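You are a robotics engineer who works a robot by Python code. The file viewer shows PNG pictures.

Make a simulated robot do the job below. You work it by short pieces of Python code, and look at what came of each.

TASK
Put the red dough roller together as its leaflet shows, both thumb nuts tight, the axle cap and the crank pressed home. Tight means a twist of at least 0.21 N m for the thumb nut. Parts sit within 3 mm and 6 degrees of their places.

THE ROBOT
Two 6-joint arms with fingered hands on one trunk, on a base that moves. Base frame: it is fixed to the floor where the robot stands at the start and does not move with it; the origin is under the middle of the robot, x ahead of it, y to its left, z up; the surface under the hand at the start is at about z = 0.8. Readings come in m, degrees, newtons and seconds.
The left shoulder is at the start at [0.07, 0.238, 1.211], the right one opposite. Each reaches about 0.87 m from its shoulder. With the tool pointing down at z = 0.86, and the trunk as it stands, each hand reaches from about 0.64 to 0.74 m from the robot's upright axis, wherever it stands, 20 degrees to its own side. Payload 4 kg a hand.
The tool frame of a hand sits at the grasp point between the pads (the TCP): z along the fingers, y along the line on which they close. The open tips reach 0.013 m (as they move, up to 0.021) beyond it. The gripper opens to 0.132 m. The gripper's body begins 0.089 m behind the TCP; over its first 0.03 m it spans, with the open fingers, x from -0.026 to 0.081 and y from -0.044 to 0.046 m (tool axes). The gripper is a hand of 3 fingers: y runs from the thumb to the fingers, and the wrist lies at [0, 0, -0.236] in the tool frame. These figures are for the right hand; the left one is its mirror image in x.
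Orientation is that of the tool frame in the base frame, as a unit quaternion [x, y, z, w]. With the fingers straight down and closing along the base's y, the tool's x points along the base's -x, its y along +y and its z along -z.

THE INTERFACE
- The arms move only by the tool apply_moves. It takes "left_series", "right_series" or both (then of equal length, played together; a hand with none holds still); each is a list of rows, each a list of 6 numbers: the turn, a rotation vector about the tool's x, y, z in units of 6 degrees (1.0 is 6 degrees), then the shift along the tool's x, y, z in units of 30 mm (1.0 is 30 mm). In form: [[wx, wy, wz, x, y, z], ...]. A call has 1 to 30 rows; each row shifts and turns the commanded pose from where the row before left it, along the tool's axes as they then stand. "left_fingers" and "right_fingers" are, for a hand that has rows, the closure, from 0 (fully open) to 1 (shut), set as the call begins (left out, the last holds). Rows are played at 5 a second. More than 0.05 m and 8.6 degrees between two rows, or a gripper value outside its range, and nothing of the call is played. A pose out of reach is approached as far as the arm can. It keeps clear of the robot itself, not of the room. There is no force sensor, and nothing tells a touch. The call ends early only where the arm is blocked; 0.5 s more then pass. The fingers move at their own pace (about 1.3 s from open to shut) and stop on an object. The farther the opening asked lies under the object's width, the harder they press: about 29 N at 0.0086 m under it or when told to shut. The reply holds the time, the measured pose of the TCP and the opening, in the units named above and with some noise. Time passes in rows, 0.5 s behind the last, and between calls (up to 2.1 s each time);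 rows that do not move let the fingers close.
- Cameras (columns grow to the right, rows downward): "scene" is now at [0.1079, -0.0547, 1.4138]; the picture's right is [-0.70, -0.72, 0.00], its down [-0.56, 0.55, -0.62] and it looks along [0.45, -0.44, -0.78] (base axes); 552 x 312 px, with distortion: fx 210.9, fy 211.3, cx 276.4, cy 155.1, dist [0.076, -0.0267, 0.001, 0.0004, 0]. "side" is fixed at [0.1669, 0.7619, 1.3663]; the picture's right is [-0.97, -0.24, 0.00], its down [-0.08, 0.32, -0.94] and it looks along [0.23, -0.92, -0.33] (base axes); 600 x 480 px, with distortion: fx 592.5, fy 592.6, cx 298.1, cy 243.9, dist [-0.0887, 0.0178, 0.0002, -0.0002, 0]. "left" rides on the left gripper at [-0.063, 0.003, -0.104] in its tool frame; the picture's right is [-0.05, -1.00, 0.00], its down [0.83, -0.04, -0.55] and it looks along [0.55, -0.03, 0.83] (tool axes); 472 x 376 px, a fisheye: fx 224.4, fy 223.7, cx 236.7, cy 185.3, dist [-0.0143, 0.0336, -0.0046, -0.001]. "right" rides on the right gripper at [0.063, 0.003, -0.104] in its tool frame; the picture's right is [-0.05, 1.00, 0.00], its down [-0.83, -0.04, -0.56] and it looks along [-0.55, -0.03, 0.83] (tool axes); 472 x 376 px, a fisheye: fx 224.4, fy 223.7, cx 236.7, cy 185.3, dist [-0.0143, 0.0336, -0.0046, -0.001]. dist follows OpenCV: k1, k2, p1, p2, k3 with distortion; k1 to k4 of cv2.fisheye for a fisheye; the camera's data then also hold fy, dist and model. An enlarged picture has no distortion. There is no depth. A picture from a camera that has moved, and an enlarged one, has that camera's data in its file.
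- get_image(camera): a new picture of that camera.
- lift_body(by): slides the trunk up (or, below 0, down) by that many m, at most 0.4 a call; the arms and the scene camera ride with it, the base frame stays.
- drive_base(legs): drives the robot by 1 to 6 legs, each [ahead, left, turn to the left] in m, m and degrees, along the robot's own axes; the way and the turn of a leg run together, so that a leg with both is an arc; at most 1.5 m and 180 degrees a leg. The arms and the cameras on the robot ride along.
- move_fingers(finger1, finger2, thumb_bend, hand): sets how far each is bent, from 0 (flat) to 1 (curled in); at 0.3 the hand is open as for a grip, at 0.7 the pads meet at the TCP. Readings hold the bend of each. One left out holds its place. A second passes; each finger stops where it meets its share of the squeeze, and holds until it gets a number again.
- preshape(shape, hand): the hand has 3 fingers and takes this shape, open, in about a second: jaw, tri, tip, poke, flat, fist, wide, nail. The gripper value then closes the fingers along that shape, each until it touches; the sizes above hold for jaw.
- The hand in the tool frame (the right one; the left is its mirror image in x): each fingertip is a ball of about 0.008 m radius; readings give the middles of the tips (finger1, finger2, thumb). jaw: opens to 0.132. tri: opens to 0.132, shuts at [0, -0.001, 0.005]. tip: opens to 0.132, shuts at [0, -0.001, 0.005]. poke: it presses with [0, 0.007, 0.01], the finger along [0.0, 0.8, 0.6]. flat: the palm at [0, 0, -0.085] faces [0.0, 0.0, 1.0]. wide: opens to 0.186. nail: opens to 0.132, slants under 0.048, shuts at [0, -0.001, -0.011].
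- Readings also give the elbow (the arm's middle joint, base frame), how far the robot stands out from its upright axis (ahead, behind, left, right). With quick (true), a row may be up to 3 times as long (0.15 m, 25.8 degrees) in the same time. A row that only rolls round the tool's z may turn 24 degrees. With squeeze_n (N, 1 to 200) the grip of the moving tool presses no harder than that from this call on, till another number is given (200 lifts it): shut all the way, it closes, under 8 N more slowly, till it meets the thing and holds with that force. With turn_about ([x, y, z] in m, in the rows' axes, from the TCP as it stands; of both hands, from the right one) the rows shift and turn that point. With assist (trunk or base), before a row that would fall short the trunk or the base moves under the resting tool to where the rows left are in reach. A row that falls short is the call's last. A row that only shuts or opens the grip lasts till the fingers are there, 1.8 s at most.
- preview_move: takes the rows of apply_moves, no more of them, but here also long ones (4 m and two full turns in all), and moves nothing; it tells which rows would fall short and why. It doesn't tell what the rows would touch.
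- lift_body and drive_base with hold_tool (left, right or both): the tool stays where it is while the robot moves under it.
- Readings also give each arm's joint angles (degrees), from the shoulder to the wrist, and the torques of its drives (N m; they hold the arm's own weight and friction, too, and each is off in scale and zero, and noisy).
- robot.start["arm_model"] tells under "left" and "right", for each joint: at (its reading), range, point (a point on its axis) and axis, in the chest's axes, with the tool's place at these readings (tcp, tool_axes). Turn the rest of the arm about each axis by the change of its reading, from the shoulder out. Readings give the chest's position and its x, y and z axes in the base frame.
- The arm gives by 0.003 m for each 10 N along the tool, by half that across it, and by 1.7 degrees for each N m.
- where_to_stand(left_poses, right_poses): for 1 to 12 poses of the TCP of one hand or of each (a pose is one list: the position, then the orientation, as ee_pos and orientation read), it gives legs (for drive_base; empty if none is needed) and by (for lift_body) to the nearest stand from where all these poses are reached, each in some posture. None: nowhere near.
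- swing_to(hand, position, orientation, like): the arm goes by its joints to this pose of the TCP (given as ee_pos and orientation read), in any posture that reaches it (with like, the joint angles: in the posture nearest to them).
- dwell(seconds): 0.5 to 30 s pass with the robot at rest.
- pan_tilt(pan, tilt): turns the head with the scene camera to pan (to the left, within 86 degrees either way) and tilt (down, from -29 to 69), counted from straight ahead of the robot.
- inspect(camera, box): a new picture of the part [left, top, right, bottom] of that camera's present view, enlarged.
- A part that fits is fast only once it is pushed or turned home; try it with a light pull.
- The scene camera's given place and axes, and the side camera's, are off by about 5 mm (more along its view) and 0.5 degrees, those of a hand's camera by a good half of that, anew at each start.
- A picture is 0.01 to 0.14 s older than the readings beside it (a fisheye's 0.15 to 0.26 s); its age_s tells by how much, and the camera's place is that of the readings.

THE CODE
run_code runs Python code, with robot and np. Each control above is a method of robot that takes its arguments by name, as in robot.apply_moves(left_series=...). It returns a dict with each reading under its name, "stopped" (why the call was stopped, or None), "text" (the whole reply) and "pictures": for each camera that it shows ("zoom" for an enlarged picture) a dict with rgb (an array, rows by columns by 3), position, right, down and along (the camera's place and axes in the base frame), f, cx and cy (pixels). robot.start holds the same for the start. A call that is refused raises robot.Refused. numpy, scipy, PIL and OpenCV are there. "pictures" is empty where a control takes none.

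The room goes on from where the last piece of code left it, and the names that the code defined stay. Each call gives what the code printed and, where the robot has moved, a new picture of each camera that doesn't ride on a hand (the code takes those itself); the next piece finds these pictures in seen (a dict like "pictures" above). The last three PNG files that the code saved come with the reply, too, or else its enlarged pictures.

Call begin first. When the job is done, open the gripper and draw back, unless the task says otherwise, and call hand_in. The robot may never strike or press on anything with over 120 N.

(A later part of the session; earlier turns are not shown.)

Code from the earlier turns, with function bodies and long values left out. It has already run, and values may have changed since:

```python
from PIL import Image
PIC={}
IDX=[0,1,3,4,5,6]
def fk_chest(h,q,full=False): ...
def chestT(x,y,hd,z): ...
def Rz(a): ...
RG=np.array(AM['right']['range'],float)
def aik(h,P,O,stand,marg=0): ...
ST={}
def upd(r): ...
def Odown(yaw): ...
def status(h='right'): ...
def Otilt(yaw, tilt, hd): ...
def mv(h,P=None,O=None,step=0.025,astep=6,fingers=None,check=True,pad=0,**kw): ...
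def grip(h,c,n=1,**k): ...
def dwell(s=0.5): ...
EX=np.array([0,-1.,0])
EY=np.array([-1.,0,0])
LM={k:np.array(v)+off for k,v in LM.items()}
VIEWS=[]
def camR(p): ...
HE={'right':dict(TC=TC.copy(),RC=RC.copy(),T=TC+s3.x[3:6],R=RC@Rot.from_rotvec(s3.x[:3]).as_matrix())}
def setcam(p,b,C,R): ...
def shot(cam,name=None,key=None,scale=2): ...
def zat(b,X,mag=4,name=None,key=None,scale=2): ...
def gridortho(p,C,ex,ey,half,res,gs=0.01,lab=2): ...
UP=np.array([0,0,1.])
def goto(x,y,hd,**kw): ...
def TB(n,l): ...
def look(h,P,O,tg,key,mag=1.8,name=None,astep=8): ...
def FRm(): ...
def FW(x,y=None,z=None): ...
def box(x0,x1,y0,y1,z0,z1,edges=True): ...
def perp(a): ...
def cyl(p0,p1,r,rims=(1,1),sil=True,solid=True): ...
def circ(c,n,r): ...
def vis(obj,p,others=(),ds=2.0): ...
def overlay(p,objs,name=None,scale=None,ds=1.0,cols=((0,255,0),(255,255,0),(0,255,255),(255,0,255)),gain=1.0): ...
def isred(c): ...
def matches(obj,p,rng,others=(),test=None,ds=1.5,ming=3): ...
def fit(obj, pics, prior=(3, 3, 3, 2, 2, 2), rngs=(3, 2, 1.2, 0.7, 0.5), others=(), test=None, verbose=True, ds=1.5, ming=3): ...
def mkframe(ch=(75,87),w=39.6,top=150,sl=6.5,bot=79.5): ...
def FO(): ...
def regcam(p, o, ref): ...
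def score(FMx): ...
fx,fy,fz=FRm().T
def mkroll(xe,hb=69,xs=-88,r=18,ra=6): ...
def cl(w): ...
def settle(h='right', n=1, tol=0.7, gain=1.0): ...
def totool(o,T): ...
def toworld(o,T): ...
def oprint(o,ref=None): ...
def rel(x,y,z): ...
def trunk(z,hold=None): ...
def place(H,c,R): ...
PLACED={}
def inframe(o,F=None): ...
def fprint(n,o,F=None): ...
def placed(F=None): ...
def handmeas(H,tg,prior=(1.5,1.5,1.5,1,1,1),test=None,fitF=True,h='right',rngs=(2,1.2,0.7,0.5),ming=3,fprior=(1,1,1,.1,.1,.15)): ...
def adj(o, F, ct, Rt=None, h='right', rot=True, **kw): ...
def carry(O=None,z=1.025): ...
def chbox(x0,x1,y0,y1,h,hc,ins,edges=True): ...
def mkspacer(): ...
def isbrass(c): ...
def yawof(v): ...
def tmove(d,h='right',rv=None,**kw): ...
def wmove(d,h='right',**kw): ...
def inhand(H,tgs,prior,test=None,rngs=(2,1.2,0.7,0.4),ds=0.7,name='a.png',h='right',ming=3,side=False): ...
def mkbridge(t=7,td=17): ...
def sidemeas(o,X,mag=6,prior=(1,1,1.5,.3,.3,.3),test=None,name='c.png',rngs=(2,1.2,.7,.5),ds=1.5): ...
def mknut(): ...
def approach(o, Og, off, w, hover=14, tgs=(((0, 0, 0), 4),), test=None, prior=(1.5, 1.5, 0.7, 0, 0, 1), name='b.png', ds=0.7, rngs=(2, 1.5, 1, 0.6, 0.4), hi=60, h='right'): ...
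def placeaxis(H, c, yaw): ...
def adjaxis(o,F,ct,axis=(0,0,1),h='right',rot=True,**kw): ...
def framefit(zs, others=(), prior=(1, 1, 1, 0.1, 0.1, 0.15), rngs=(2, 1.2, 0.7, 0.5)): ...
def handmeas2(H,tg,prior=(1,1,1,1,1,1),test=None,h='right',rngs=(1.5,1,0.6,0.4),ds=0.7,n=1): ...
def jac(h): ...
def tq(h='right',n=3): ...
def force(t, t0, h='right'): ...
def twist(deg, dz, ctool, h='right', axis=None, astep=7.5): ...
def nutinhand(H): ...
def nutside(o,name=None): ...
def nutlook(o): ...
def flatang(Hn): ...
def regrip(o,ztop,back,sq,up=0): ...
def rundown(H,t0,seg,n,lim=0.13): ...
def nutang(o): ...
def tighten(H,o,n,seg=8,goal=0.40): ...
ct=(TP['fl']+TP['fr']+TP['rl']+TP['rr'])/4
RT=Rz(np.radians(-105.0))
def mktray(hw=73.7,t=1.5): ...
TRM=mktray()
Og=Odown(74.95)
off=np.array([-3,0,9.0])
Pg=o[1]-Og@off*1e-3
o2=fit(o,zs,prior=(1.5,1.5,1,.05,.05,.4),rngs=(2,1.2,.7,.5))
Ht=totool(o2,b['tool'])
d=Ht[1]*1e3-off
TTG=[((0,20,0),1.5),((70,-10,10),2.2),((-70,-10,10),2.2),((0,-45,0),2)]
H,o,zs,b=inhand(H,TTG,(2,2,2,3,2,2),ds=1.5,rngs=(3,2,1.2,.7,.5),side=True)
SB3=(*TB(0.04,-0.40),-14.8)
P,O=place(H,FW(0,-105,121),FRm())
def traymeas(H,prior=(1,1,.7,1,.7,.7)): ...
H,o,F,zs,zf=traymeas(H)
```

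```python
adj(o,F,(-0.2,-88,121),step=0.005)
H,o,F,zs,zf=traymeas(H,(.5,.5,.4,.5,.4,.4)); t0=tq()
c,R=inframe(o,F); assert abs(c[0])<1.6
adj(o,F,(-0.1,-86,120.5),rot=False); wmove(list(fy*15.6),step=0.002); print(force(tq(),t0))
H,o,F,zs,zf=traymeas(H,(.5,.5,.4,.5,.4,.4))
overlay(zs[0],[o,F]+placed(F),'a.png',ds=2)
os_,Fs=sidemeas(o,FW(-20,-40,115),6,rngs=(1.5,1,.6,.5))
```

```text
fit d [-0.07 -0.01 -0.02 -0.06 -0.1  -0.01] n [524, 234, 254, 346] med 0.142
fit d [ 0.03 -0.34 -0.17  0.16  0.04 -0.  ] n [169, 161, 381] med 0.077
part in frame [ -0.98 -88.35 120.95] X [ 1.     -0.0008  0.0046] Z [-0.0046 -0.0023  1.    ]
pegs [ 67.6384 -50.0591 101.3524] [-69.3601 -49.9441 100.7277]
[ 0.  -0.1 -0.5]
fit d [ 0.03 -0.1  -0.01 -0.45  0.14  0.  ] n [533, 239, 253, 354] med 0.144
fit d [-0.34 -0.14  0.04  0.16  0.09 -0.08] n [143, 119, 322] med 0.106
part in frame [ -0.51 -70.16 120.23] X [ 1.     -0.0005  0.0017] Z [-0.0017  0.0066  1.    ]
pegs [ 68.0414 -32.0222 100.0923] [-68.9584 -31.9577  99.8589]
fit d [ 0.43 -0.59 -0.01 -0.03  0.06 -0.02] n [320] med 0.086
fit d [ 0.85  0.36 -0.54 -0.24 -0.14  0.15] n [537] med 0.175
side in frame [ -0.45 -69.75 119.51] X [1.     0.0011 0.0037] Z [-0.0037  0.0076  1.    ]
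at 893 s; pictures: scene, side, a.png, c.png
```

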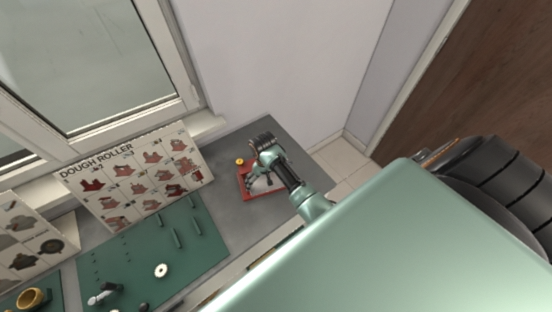

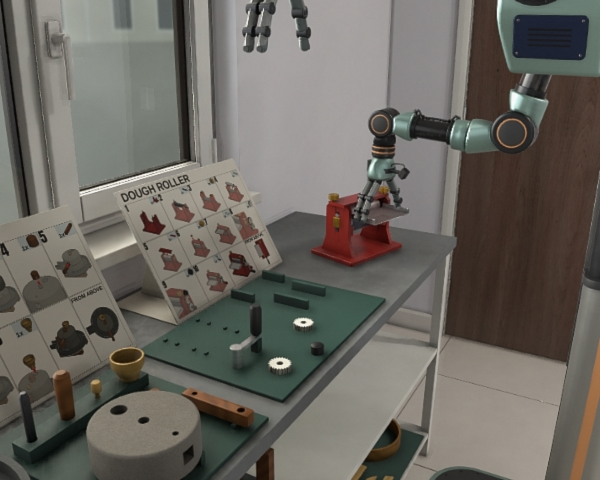

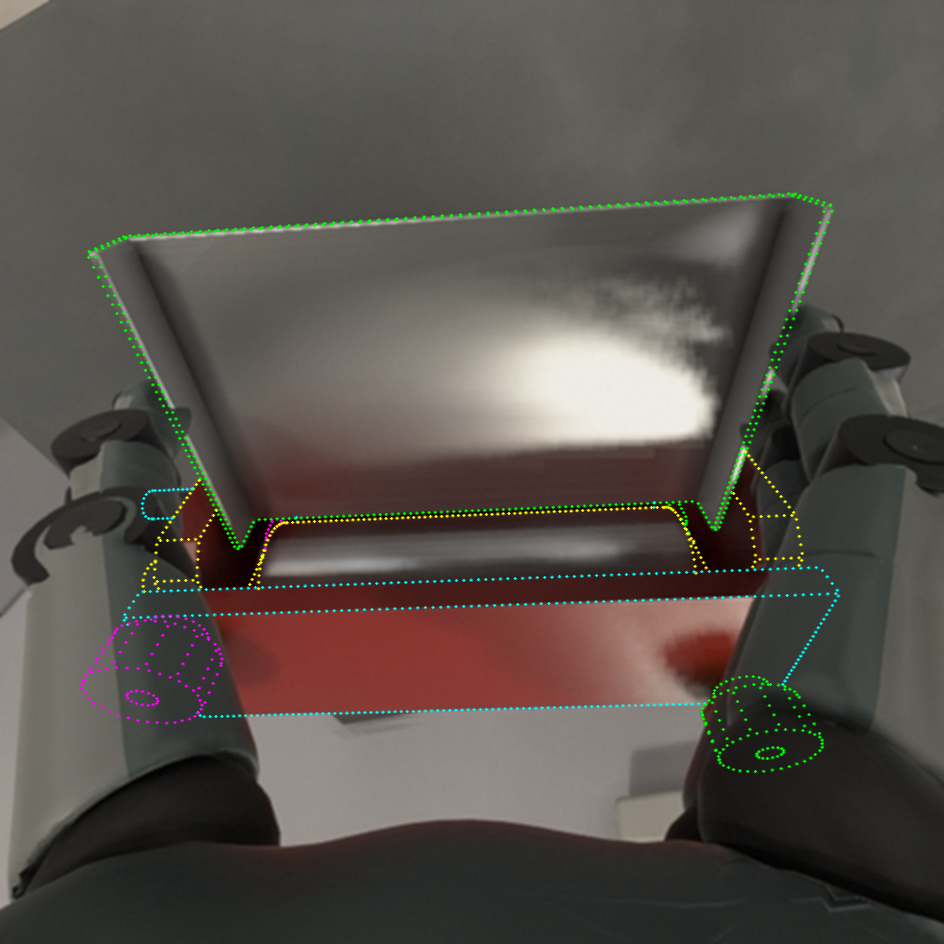

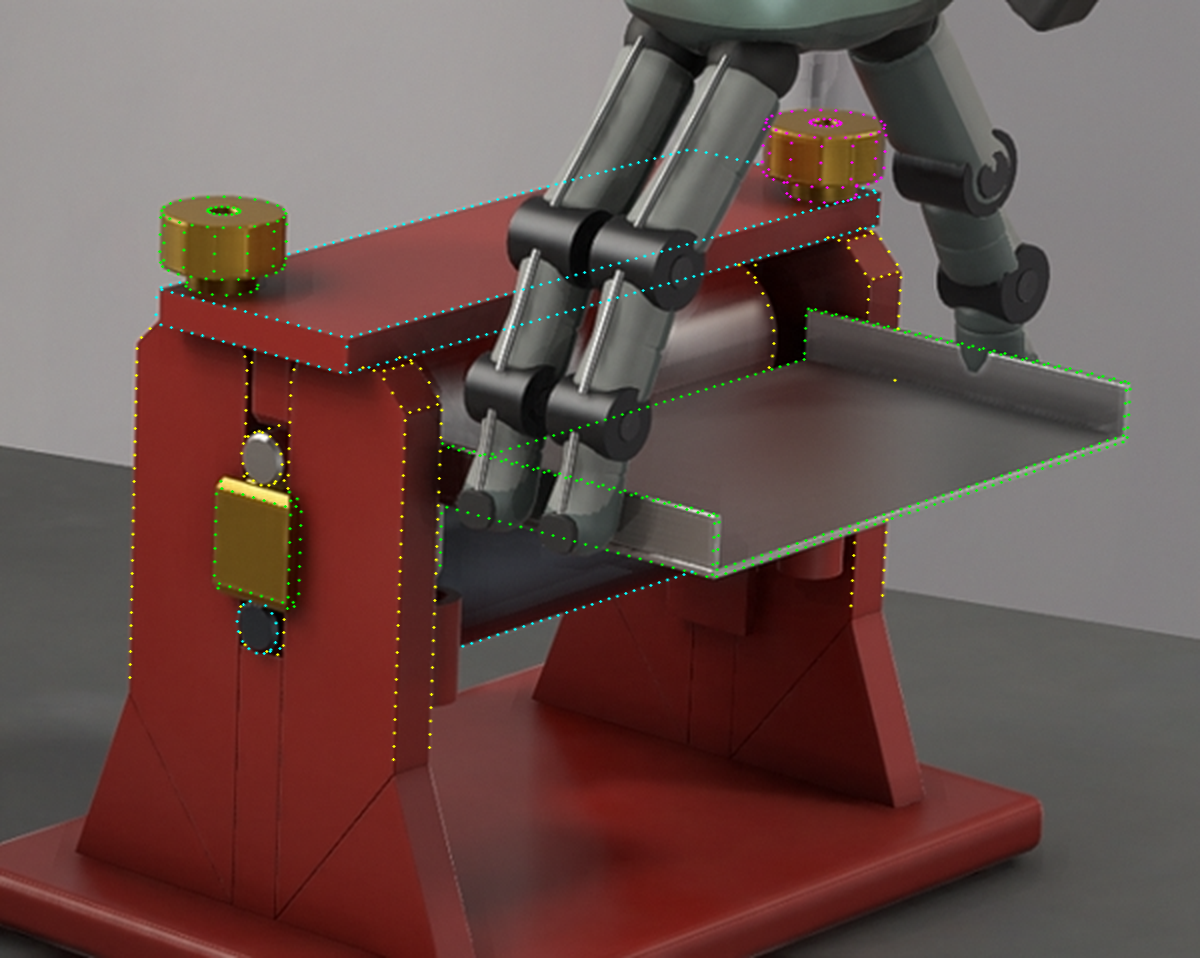

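```python
wmove(list(fx*0.45-fy*0.2))
for dz in (7,5,5):
    wmove([0,0,-dz],step=0.0015); f=force(tq(n=2),t0); print(f)
    H2,o,F,zs,zf=traymeas(H,(.7,.7,1,1.5,.7,.4)); oprint(H2)
    if abs(f[2])>5 or np.abs(H2[2]-H[2]).max()>0.035: print('check'); break
    if np.hypot(*f[:2])>2: wmove(list(FRm()@np.r_[f[:2]*0.15,0]))
os_,Fs=sidemeas(o,FW(-20,-40,115),6,rngs=(1.5,1,.6,.5))
```

```text
[-0.  -0.1 -0.8]
fit d [-0.36  0.02  0.27  0.1  -0.05  0.  ] n [525, 234, 254, 353] med 0.15
fit d [-0.16 -0.76 -0.19  0.09  0.07 -0.01] n [141, 100, 302] med 0.077
part in frame [  0.66 -70.3  114.36] X [ 1.     -0.0006  0.0031] Z [-0.0031  0.0043  1.    ]
pegs [ 69.2487 -32.1348  94.414 ] [-67.7506 -32.0476  93.9858]
c [-2.56 -0.73  9.45] X [-0.0008 -1.     -0.0044] Y [-0.9999  0.0008  0.0138] Z [-0.0138  0.0044 -0.9999]
[-0.1  0.4 -0.7]
fit d [-0.41  0.16  0.24  0.55 -0.03  0.  ] n [527, 239, 257, 348] med 0.146
fit d [0.71 0.34 0.12 0.18 0.07 0.05] n [127, 94, 282] med 0.052
part in frame [  0.13 -70.29 109.99] X [ 1.     -0.0021  0.003 ] Z [-0.003  -0.0032  1.    ]
pegs [ 68.7707 -32.0712  90.3216] [-68.2284 -31.783   89.9108]
c [-2.7  -0.68  9.48] X [-0.0008 -1.     -0.004 ] Y [-1.      0.0008  0.006 ] Z [-0.006  0.004 -1.   ]
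[-0.1 -0.  -0.6]
fit d [-0.41  0.02  0.2   0.09 -0.07 -0.01] n [522, 229, 255, 345] med 0.147
fit d [-0.13 -0.6  -1.17  0.2   0.12  0.01] n [118, 76, 265] med 0.056
part in frame [ -0.22 -70.45 104.43] X [ 1.     -0.0006  0.003 ] Z [-0.003   0.0071  1.    ]
pegs [ 68.3664 -32.3333  84.3614] [-68.633  -32.248   83.9517]
c [-2.56 -0.68  9.52] X [-0.0007 -1.     -0.0046] Y [-0.9999  0.0006  0.014 ] Z [-0.014   0.0046 -0.9999]
fit d [ 0.4  -0.64 -0.02 -0.04  0.07 -0.02] n [319] med 0.098
fit d [-0.07  0.88  0.82 -0.21 -0.14  0.06] n [533] med 0.186
side in frame [ -0.69 -69.96 103.8 ] X [1.     0.001  0.0046] Z [-0.0046  0.0065  1.    ]
at 902 s; pictures: scene, side, c.png
```

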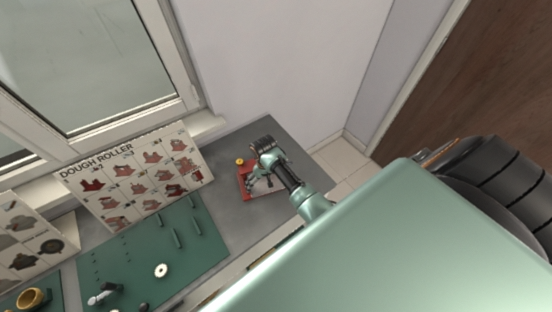

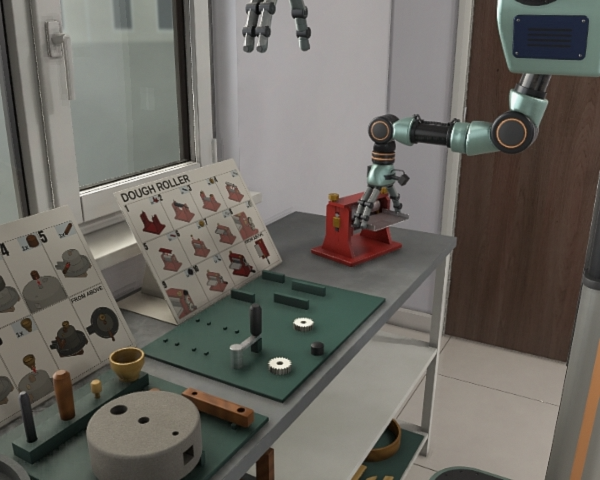

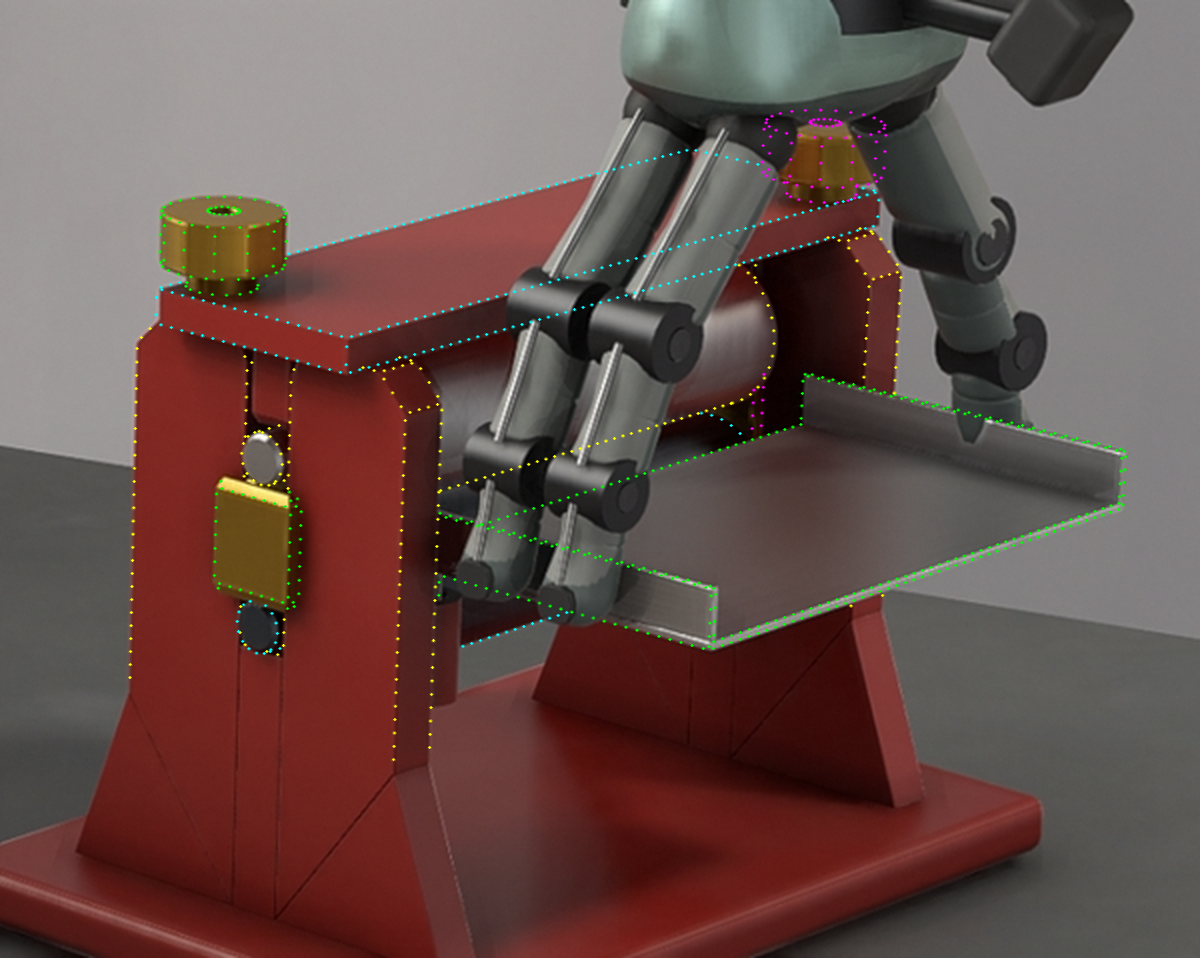

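```python
for dz in (6,2,1.5,1.2):
    wmove([0,0,-dz],step=0.0015); f=force(tq(n=2),t0); print(f)
    H2,o,F,zs,zf=traymeas(H,(.7,.7,1,1.5,.7,.4)); oprint(H2)
    if abs(f[2])>3 or np.abs(H2[2]-H[2]).max()>0.025: print('contact'); break
os_,Fs=sidemeas(o,FW(-20,-40,115),6,rngs=(1.5,1,.6,.5))
```

```text
[-0.1  0.  -0.9]
fit d [-0.37 -0.12 -0.38 -0.61  0.14  0.  ] n [530, 239, 255, 350] med 0.159
fit d [-0.18 -0.43  0.01  0.11  0.1   0.02] n [122, 114, 242] med 0.042
part in frame [  0.39 -69.58  97.55] X [ 1.     -0.0013 -0.0004] Z [0.0004 0.0169 0.9999]
pegs [ 68.9293 -31.7076  76.8761] [-68.0706 -31.5301  76.928 ]
c [-2.41 -0.72 10.1 ] X [-0.0007 -1.     -0.0009] Y [-0.9997  0.0007  0.0262] Z [-0.0262  0.001  -0.9997]
[-0.4 -1.   0.9]
fit d [-0.34  0.12 -0.23  0.75  0.08 -0.  ] n [535, 237, 251, 352] med 0.148
fit d [-0.19 -0.51  0.06  0.04  0.06  0.05] n [113, 107, 234] med 0.043
part in frame [  0.23 -69.16  95.79] X [ 1.     -0.0018  0.0014] Z [-0.0014 -0.0085  1.    ]
pegs [ 68.8242 -30.8163  76.2125] [-68.1754 -30.5737  76.0245]
c [-2.65 -0.74  9.96] X [-0.0007 -1.     -0.0021] Y [-1.      0.0007  0.0026] Z [-0.0026  0.0021 -1.    ]
[ 0.  -1.9  2.9]
fit d [-0.31  0.31 -0.07  1.86  0.1   0.03] n [541, 240, 249, 346] med 0.142
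fit d [-0.15 -0.79  0.08  0.14  0.12  0.01] n [109, 105, 240] med 0.043
part in frame [  0.22 -69.51  95.16] X [ 1.     -0.0008  0.0009] Z [-0.001  -0.0288  0.9996]
pegs [ 68.7662 -30.6972  76.3342] [-68.2337 -30.594   76.2055]
c [-2.85 -0.77  9.8 ] X [-0.0013 -1.     -0.0017] Y [-0.9999  0.0013 -0.0168] Z [ 0.0168  0.0017 -0.9999]
contact
fit d [ 0.19 -0.86  0.04 -0.01  0.02 -0.02] n [322] med 0.107
fit d [ 0.51  0.56 -0.28 -0.29 -0.17  0.13] n [514] med 0.178
side in frame [  0.6  -69.12  94.75] X [1.     0.002  0.0023] Z [-0.0022 -0.0264  0.9996]
at 908 s; pictures: scene, side, c.png
```

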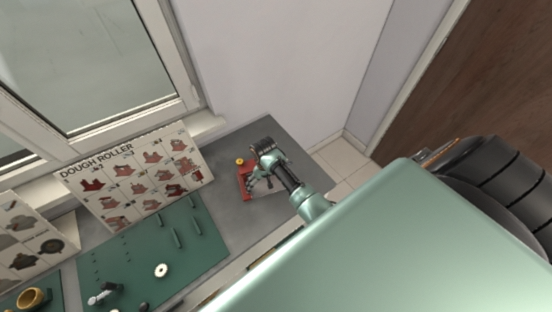

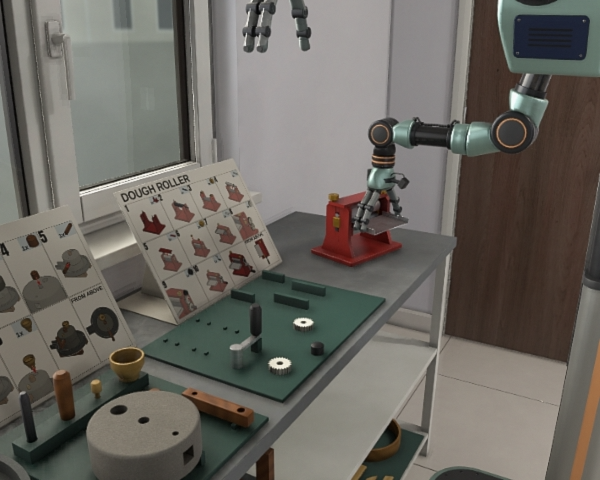

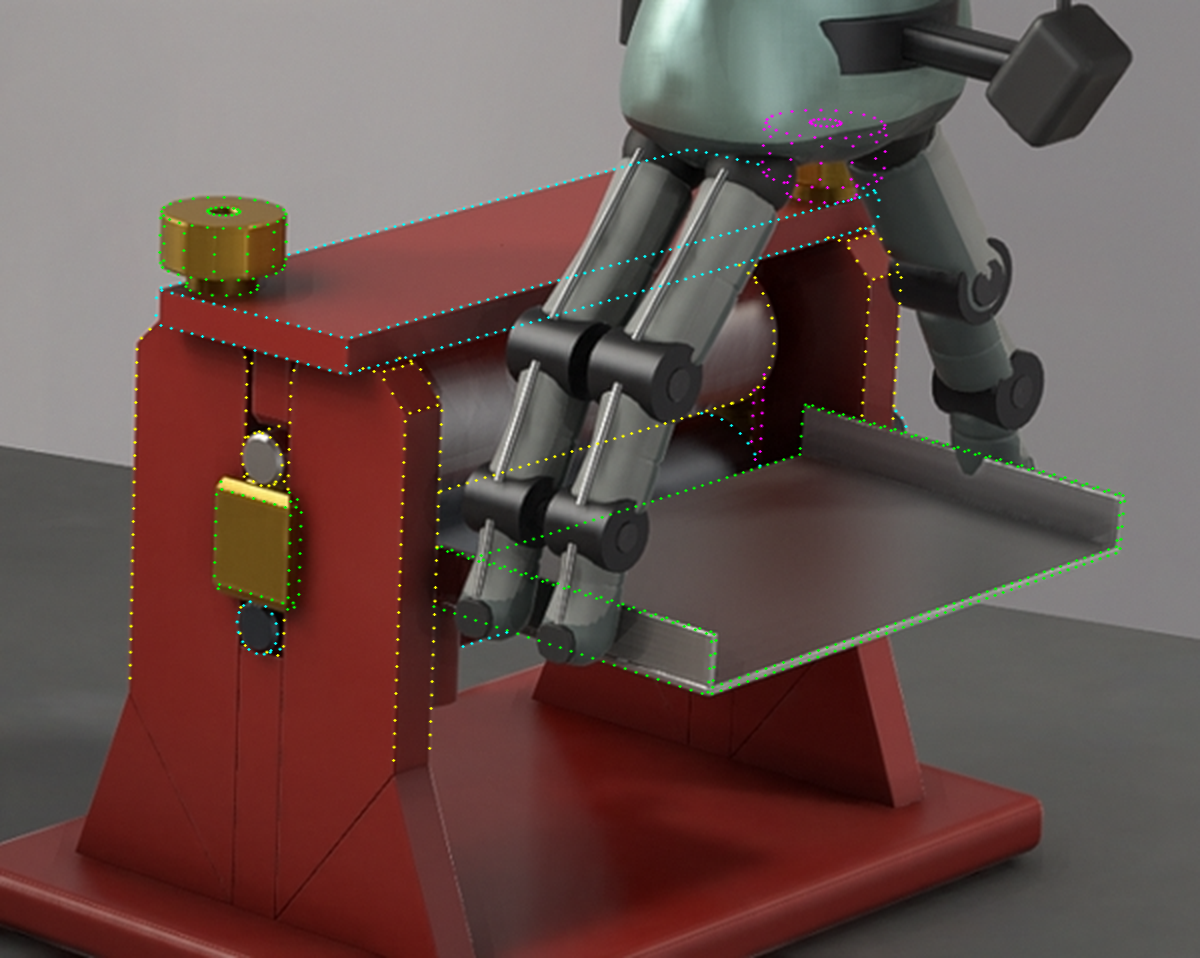

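```python
wmove([0,0,0.5]); grip('right',0.08,2); dwell()
wmove(list(UP*25-fy*5),step=0.008)
b=shot('right'); Hh=totool(o,b['tool']); H2,o,F,zs,zf=traymeas(Hh,(1,1,1,2,.7,.4))
overlay(zs[0],[o,F]+placed(F),'a.png',ds=2)
wmove(list(UP*80-fy*20),step=0.015)
os_,Fs=sidemeas(o,FW(-20,-40,105),6,prior=(1,1,1.5,1.5,.3,.3),rngs=(1.5,1,.6,.5))
z=zat(shot('side'),FW(-68,-32,92),6); Image.fromarray(z['rgb'][190:290,250:350]).resize((900,900),Image.LANCZOS).save('b.png')
```

```text
fit d [ 0.09 -0.3  -1.04  0.43  0.22  0.19] n [537, 250, 283, 517] med 0.124
fit d [ 0.28 -0.55 -0.36  0.2   0.08 -0.03] n [222, 215, 494] med 0.1
part in frame [  0.11 -69.8   94.72] X [ 1.      0.0033 -0.0034] Z [ 0.0036 -0.0355  0.9994]
pegs [ 68.4163 -30.5836  75.8546] [-68.5822 -31.0424  76.3257]
fit d [ 0.68 -0.5  -0.02 -0.04  0.01 -0.05] n [330] med 0.11
fit d [-0.04  0.84 -0.47  0.91 -0.06  0.37] n [576] med 0.132
side in frame [ -0.19 -69.38  93.66] X [ 0.9999  0.0101 -0.0033] Z [ 0.0039 -0.0554  0.9985]
at 914 s; pictures: scene, side, a.png, c.png, b.png
```

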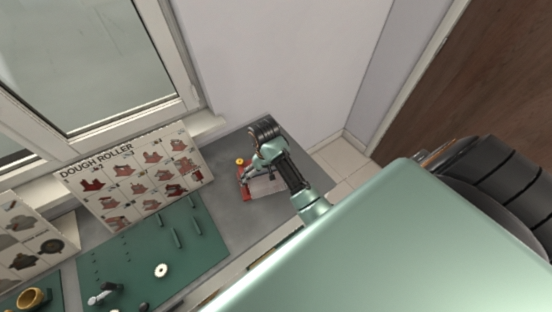

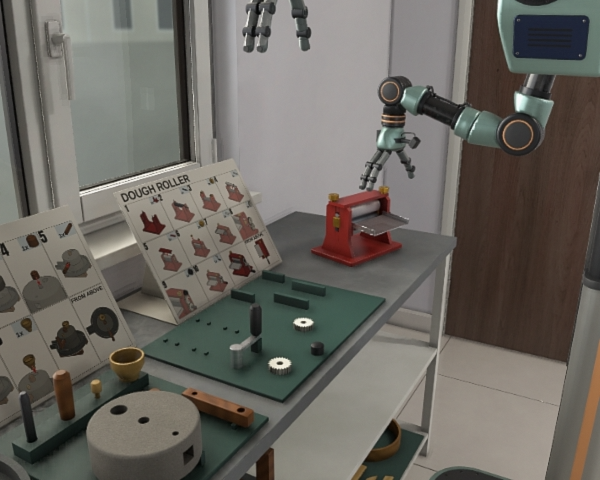

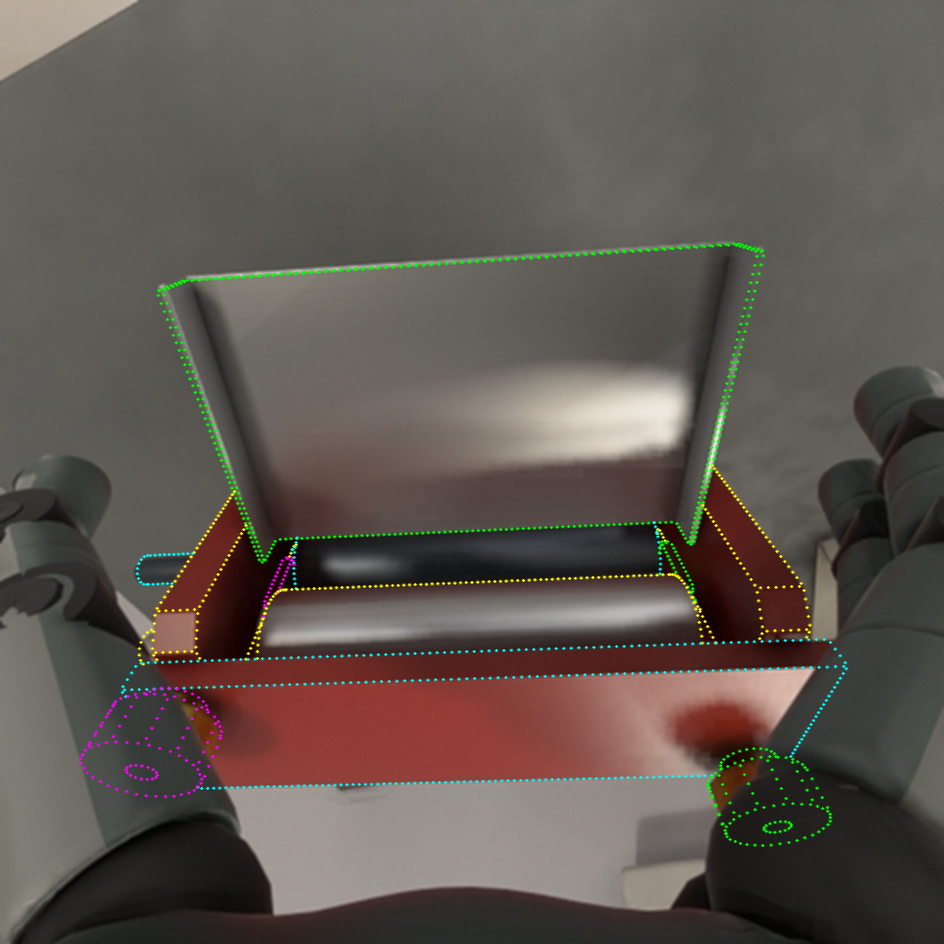

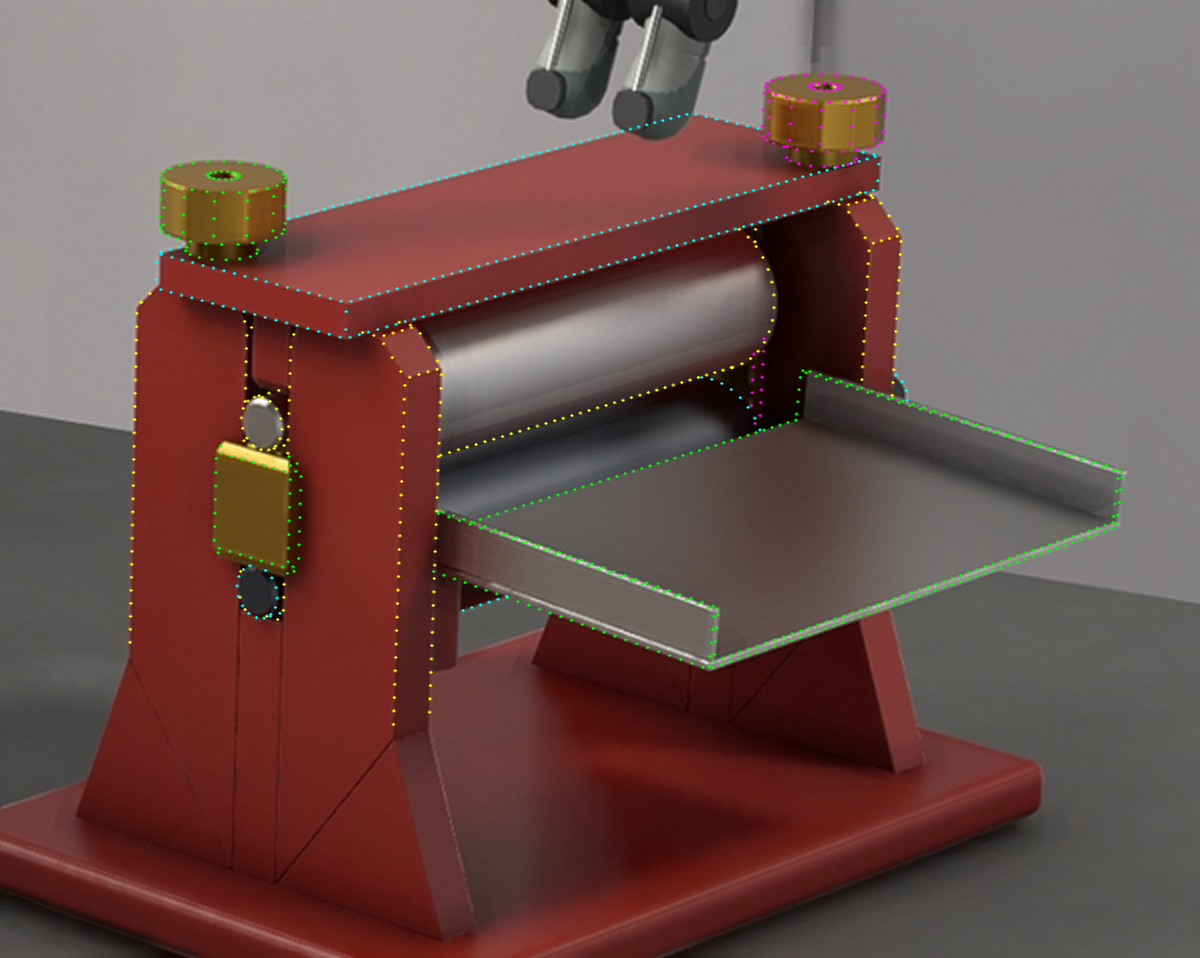

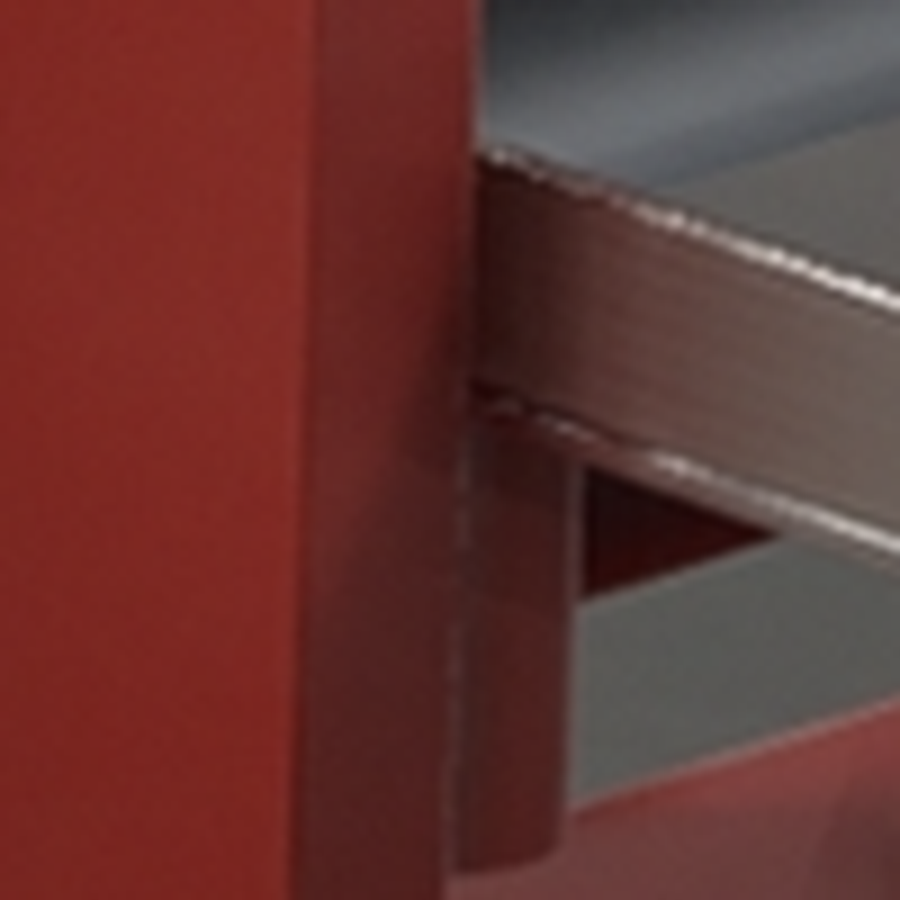

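```python
c,R=inframe(os_,Fs); PLACED['tray']=(TRM,c,R)
upd(robot.preshape(shape='jaw',hand='right'))
p=VIEWS[32]['z']['g2']; he=HE['right']; bb=p['base']; Oc=camR(bb)@he['RC'].T; Pc=bb['position']-Oc@he['TC']
p=setcam(p,bb,Pc+Oc@he['T'],Oc@he['R']); PIC['g2top']=p
Image.fromarray(gridortho(p,LM['g2'],EX,EY,(0.024,0.024),0.00005,0.002,1)).save('a.png')
def Ohor(roll=0):
    z=-FRm()[:,0]; x=UP; O=np.stack([x,np.cross(z,x),z],1); return O@Rz(np.radians(roll))
def elbow(h,q,st):
    c,Rc=chestT(*st); return c+fk_chest(h,q,True)[2][3]@Rc.T
res=[]
for hd in (-14.8,-30,-45,0):
  for n in (-0.15,-0.1,-0.05,0.0,0.05):
    for l in np.arange(-1.1,-0.5,0.05):
      for zc in (1.2,1.3,1.4,1.48):
        st=(*TB(n,l),hd,zc); mg=99; ok=True
        for X in ((100,0,85),(200,0,85),(100,0,124),(200,0,200)):
            so=[q for q in aik('right',FW(X),Ohor(),st) if q[5]*1<999]
            if not so: ok=False;break
            q=max(so,key=lambda q:min(np.minimum(q-RG[:,0],RG[:,1]-q)[IDX].min(),abs(q[5])))
            mg=min(mg,np.minimum(q-RG[:,0],RG[:,1]-q)[IDX].min(),abs(q[5]),q[3]-20)
            if X==(100,0,85): q0=q
        if not ok: continue
        sl=aik('left',FW(-20,0,158),Otilt(-31.6,0,0),st)
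        res.append((round(mg,1),hd,n,round(l,2),zc,q0.round(0),elbow('right',q0,st).round(2),len(sl)))
res.sort(key=lambda r:-r[0])
for r in res[:8]: print(r)
print()
for r in [r for r in res if r[-1]][:14]: print(r)
```

```text
(np.float64(38.7), 0, -0.1, np.float64(-0.75), 1.2, array([ 16.,  18.,   0.,  72., 107., -64.,  -1.]), array([-0.1 , -1.03,  0.92]), 0)
(np.float64(36.7), -14.8, 0.0, np.float64(-0.65), 1.2, array([ 11.,  14.,   0.,  81., 103., -75.,   2.]), array([-0.09, -0.97,  0.9 ]), 0)
(np.float64(35.5), 0, -0.15, np.float64(-0.75), 1.2, array([ 28.,  16.,   0.,  56., 107., -68.,  -6.]), array([-0.1 , -1.01,  0.94]), 0)
(np.float64(35.4), 0, -0.05, np.float64(-0.75), 1.3, array([ 11.,  14.,   0.,  62., 112., -66., -18.]), array([-0.08, -1.03,  1.  ]), 0)
(np.float64(34.3), 0, -0.05, np.float64(-0.8), 1.2, array([  9.,  11.,   0.,  85.,  99., -59.,   4.]), array([-0.11, -1.06,  0.89]), 0)
(np.float64(34.2), 0, -0.1, np.float64(-0.8), 1.2, array([ 18.,  11.,   0.,  72., 100., -62.,   1.]), array([-0.11, -1.05,  0.91]), 0)
(np.float64(33.9), 0, -0.15, np.float64(-0.8), 1.2, array([ 29.,  11.,   0.,  55., 102., -65.,  -5.]), array([-0.1 , -1.03,  0.94]), 0)
(np.float64(33.7), 0, -0.15, np.float64(-0.7), 1.2, array([ 27.,  22.,   0.,  54., 112., -71.,  -7.]), array([-0.09, -0.99,  0.95]), 0)

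(np.float64(31.6), 0, -0.05, np.float64(-0.8), 1.3, array([ 12.,   9.,   0.,  62., 107., -64., -17.]), array([-0.09, -1.05,  1.  ]), 1)
(np.float64(27.8), -14.8, -0.1, np.float64(-0.7), 1.2, array([ 33.,   5.,   0.,  51.,  96., -76.,  -6.]), array([-0.09, -0.97,  0.95]), 1)
(np.float64(26.8), 0, -0.05, np.float64(-0.85), 1.2, array([ 11.,   4.,   0.,  83.,  91., -59.,   5.]), array([-0.11, -1.07,  0.89]), 1)
(np.float64(25.9), 0, -0.05, np.float64(-0.85), 1.3, array([ 15.,   3.,   0.,  60., 102., -61., -18.]), array([-0.09, -1.06,  1.  ]), 1)
(np.float64(24.6), 0, 0.0, np.float64(-0.85), 1.3, array([  5.,   2.,   0.,  73.,  99., -60., -15.]), array([-0.09, -1.07,  0.98]), 1)
(np.float64(23.0), 0, 0.05, np.float64(-0.85), 1.4, array([  6.,  -0.,   0.,  50., 109., -64., -38.]), array([-0.04, -1.07,  1.08]), 2)
(np.float64(22.5), -14.8, -0.1, np.float64(-0.75), 1.2, array([ 32.,  -0.,   0.,  52.,  91., -73.,  -6.]), array([-0.09, -0.99,  0.95]), 1)
(np.float64(20.2), -14.8, -0.05, np.float64(-0.75), 1.3, array([ 28.,  -0.,   0.,  40.,  96., -74., -23.]), array([-0.06, -1.  ,  1.03]), 1)
(np.float64(20.2), 0, -0.05, np.float64(-0.9), 1.3, array([ 17.,  -3.,   0.,  56.,  98., -58., -20.]), array([-0.08, -1.08,  1.  ]), 1)
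(np.float64(19.4), 0, -0.05, np.float64(-0.9), 1.2, array([ 13.,  -3.,   0.,  80.,  85., -58.,   4.]), array([-0.11, -1.08,  0.9 ]), 1)
(np.float64(19.0), -14.8, -0.05, np.float64(-0.7), 1.3, array([ 28.,   4.,   0.,  39.,  99., -78., -23.]), array([-0.06, -0.98,  1.03]), 1)
(np.float64(18.0), 0, 0.0, np.float64(-0.9), 1.3, array([  7.,  -4.,   0.,  69.,  94., -58., -16.]), array([-0.09, -1.08,  0.99]), 1)
(np.float64(17.4), 0, 0.05, np.float64(-0.9), 1.4, array([  9.,  -5.,   0.,  45., 107., -61., -41.]), array([-0.03, -1.09,  1.09]), 1)
(np.float64(17.1), -14.8, -0.05, np.float64(-0.8), 1.3, array([ 29.,  -5.,   0.,  38.,  94., -70., -24.]), array([-0.07, -1.02,  1.03]), 1)
at 915 s; pictures: scene, side, a.png
```

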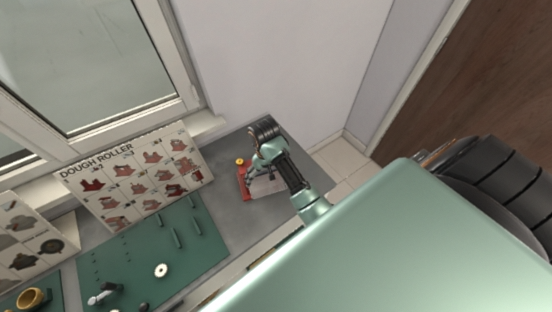

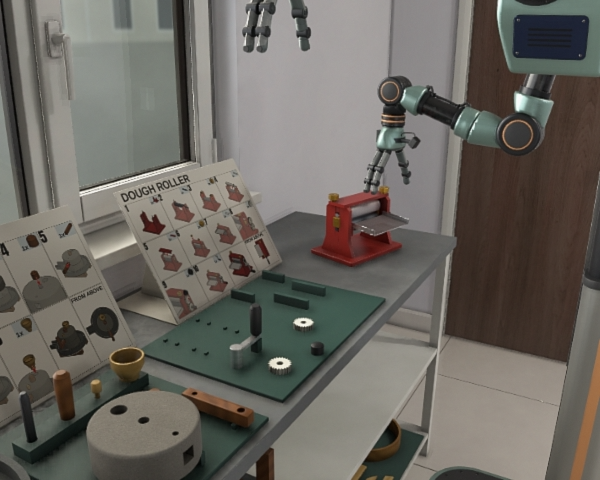

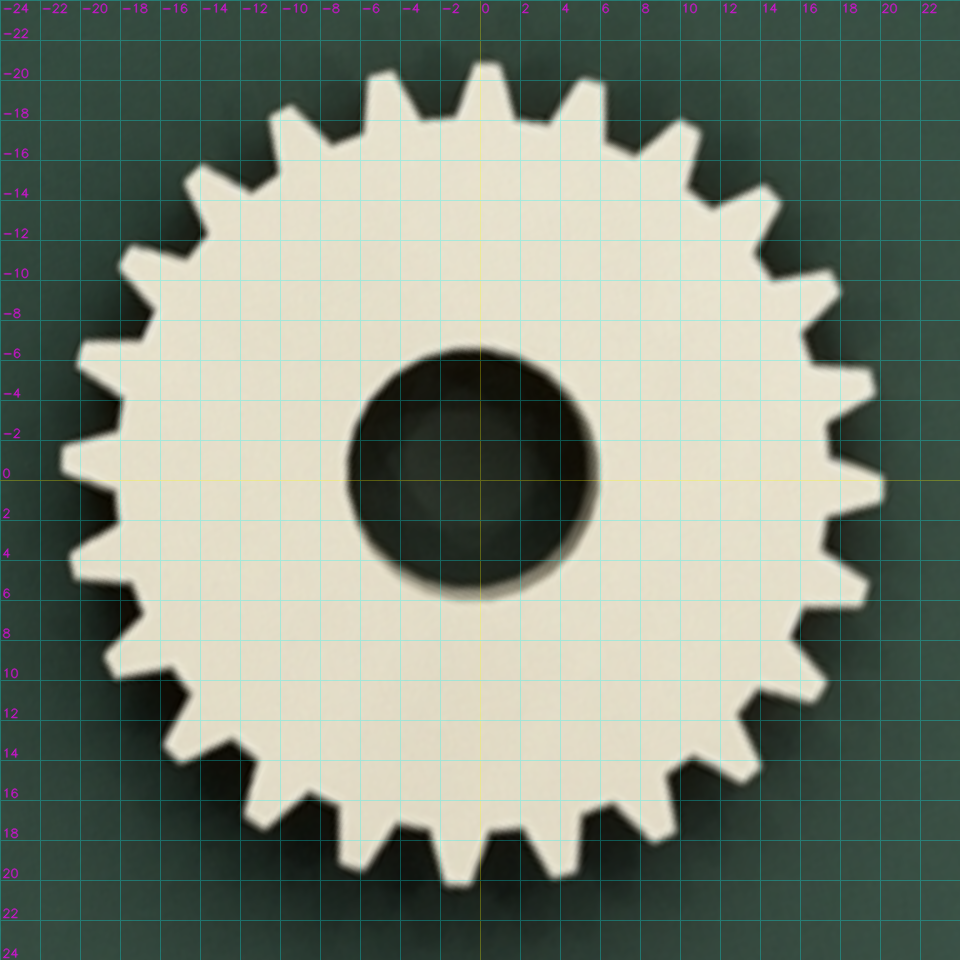

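```python
def mkgear():
    pts=[]
    for k in range(24):
        a=np.radians(15*k); e=np.array([np.cos(a),np.sin(a),0]); t=np.array([-np.sin(a),np.cos(a),0])
        pts+=[17.75*e-1.45*t,20.6*e-0.65*t,20.6*e+0.65*t,17.75*e+1.45*t]
    ed=[(pts[i],pts[(i+1)%len(pts)]) for i in range(len(pts))]
    return [dict(t='poly',eq=None,ed=ed),circ([0,0,0],[0,0,1],6.32),cyl([0,0,-12],[0,0,-0.3],19.5,(0,0),False)]
GM=mkgear()
def iswhite(c): return (c.min(-1)>120)&(c[...,0]<1.35*c[...,2])
def fitphase(o,pics,prior,others=(),test=iswhite,span=15,rngs=(1,0.6,0.4)):
    best=None
    for a in np.arange(-span/2,span/2,2.5):
        o1=fit((o[0],o[1],o[2]@Rz(np.radians(a))),pics,prior=prior,others=others,test=test,ds=0.7,rngs=rngs,verbose=False)
        n=sum(len(matches(o1,p,0.15,others,test,0.7,8)[0]) for p in pics)
        if best is None or n>best[0]: best=(n,o1)
    print('phase n',best[0]); return best[1]
carry(Otilt(-20,4,-15),z=1.03)
goto(*TB(0.05,0.09),-14.8)
g2=LM['g2']
look('right',g2+UP*0.09,Odown(-30),[(g2,4)],'g2a')
o=fitphase((GM,g2,Rz(np.radians(-30))),[PIC['g2a']],(1,1,.3,0,0,2)); oprint(o); overlay(PIC['g2a'],[o],'a.png',ds=0.7); print(yawof(o[2][:,0]))
```

```text
stand (0.0733, 0.0777, -14.8, 1.4847)
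phase n 320
c [ 418.14 -288.34  820.3 ] X [ 0.8483 -0.5295 -0.    ] Y [ 0.5295  0.8483 -0.    ] Z [0. 0. 1.]
-31.975013943355442
at 923 s; pictures: scene, side, a.png
```

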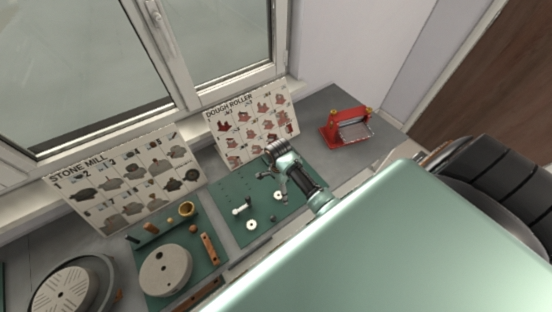

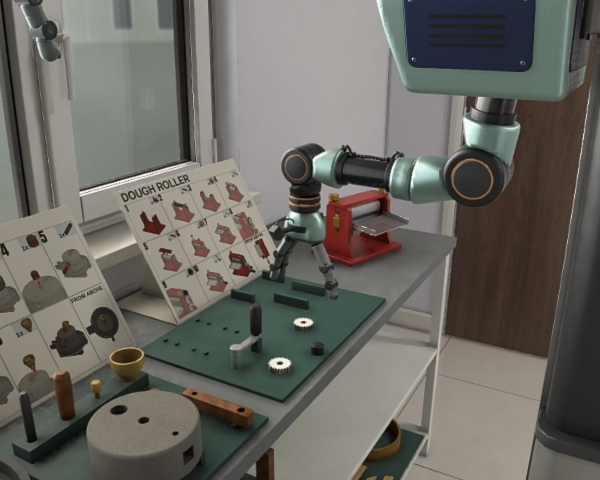

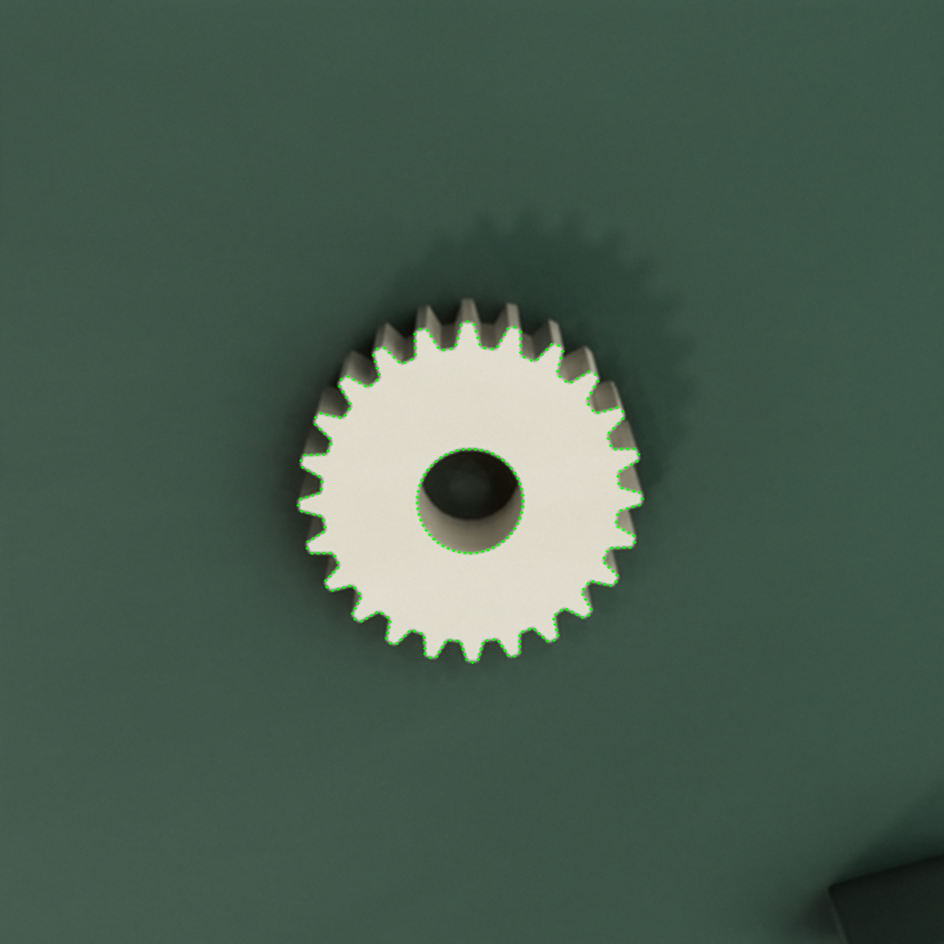

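```python
status()
```

```text
right P [ 0.4168 -0.2866  0.9086] x [ 0.4961  0.8683 -0.001 ] y [ 0.8683 -0.4961  0.0017] z [ 0.001  -0.0017 -1.    ] 
  q [1.1, 4.4, 0.0, 90.5, 4.3, -91.5, 15.0] w 0.1318 stand (0.0733, 0.0777, -14.8, 1.4847)
at 923 s; pictures: none, as the robot has not moved
```

```python
b=shot('right','a.png'); z=zat(b,o[1],3,'b.png'); overlay(z,[o],'b.png')
shot('side','c.png')
print([ (q['t'], q.get('r')) for q in GM][:6], len(GM))
```

```text
[('poly', None), ('cyl', 6.32), ('cyl', 19.5)] 3
at 923 s; pictures: a.png, b.png, c.png
```

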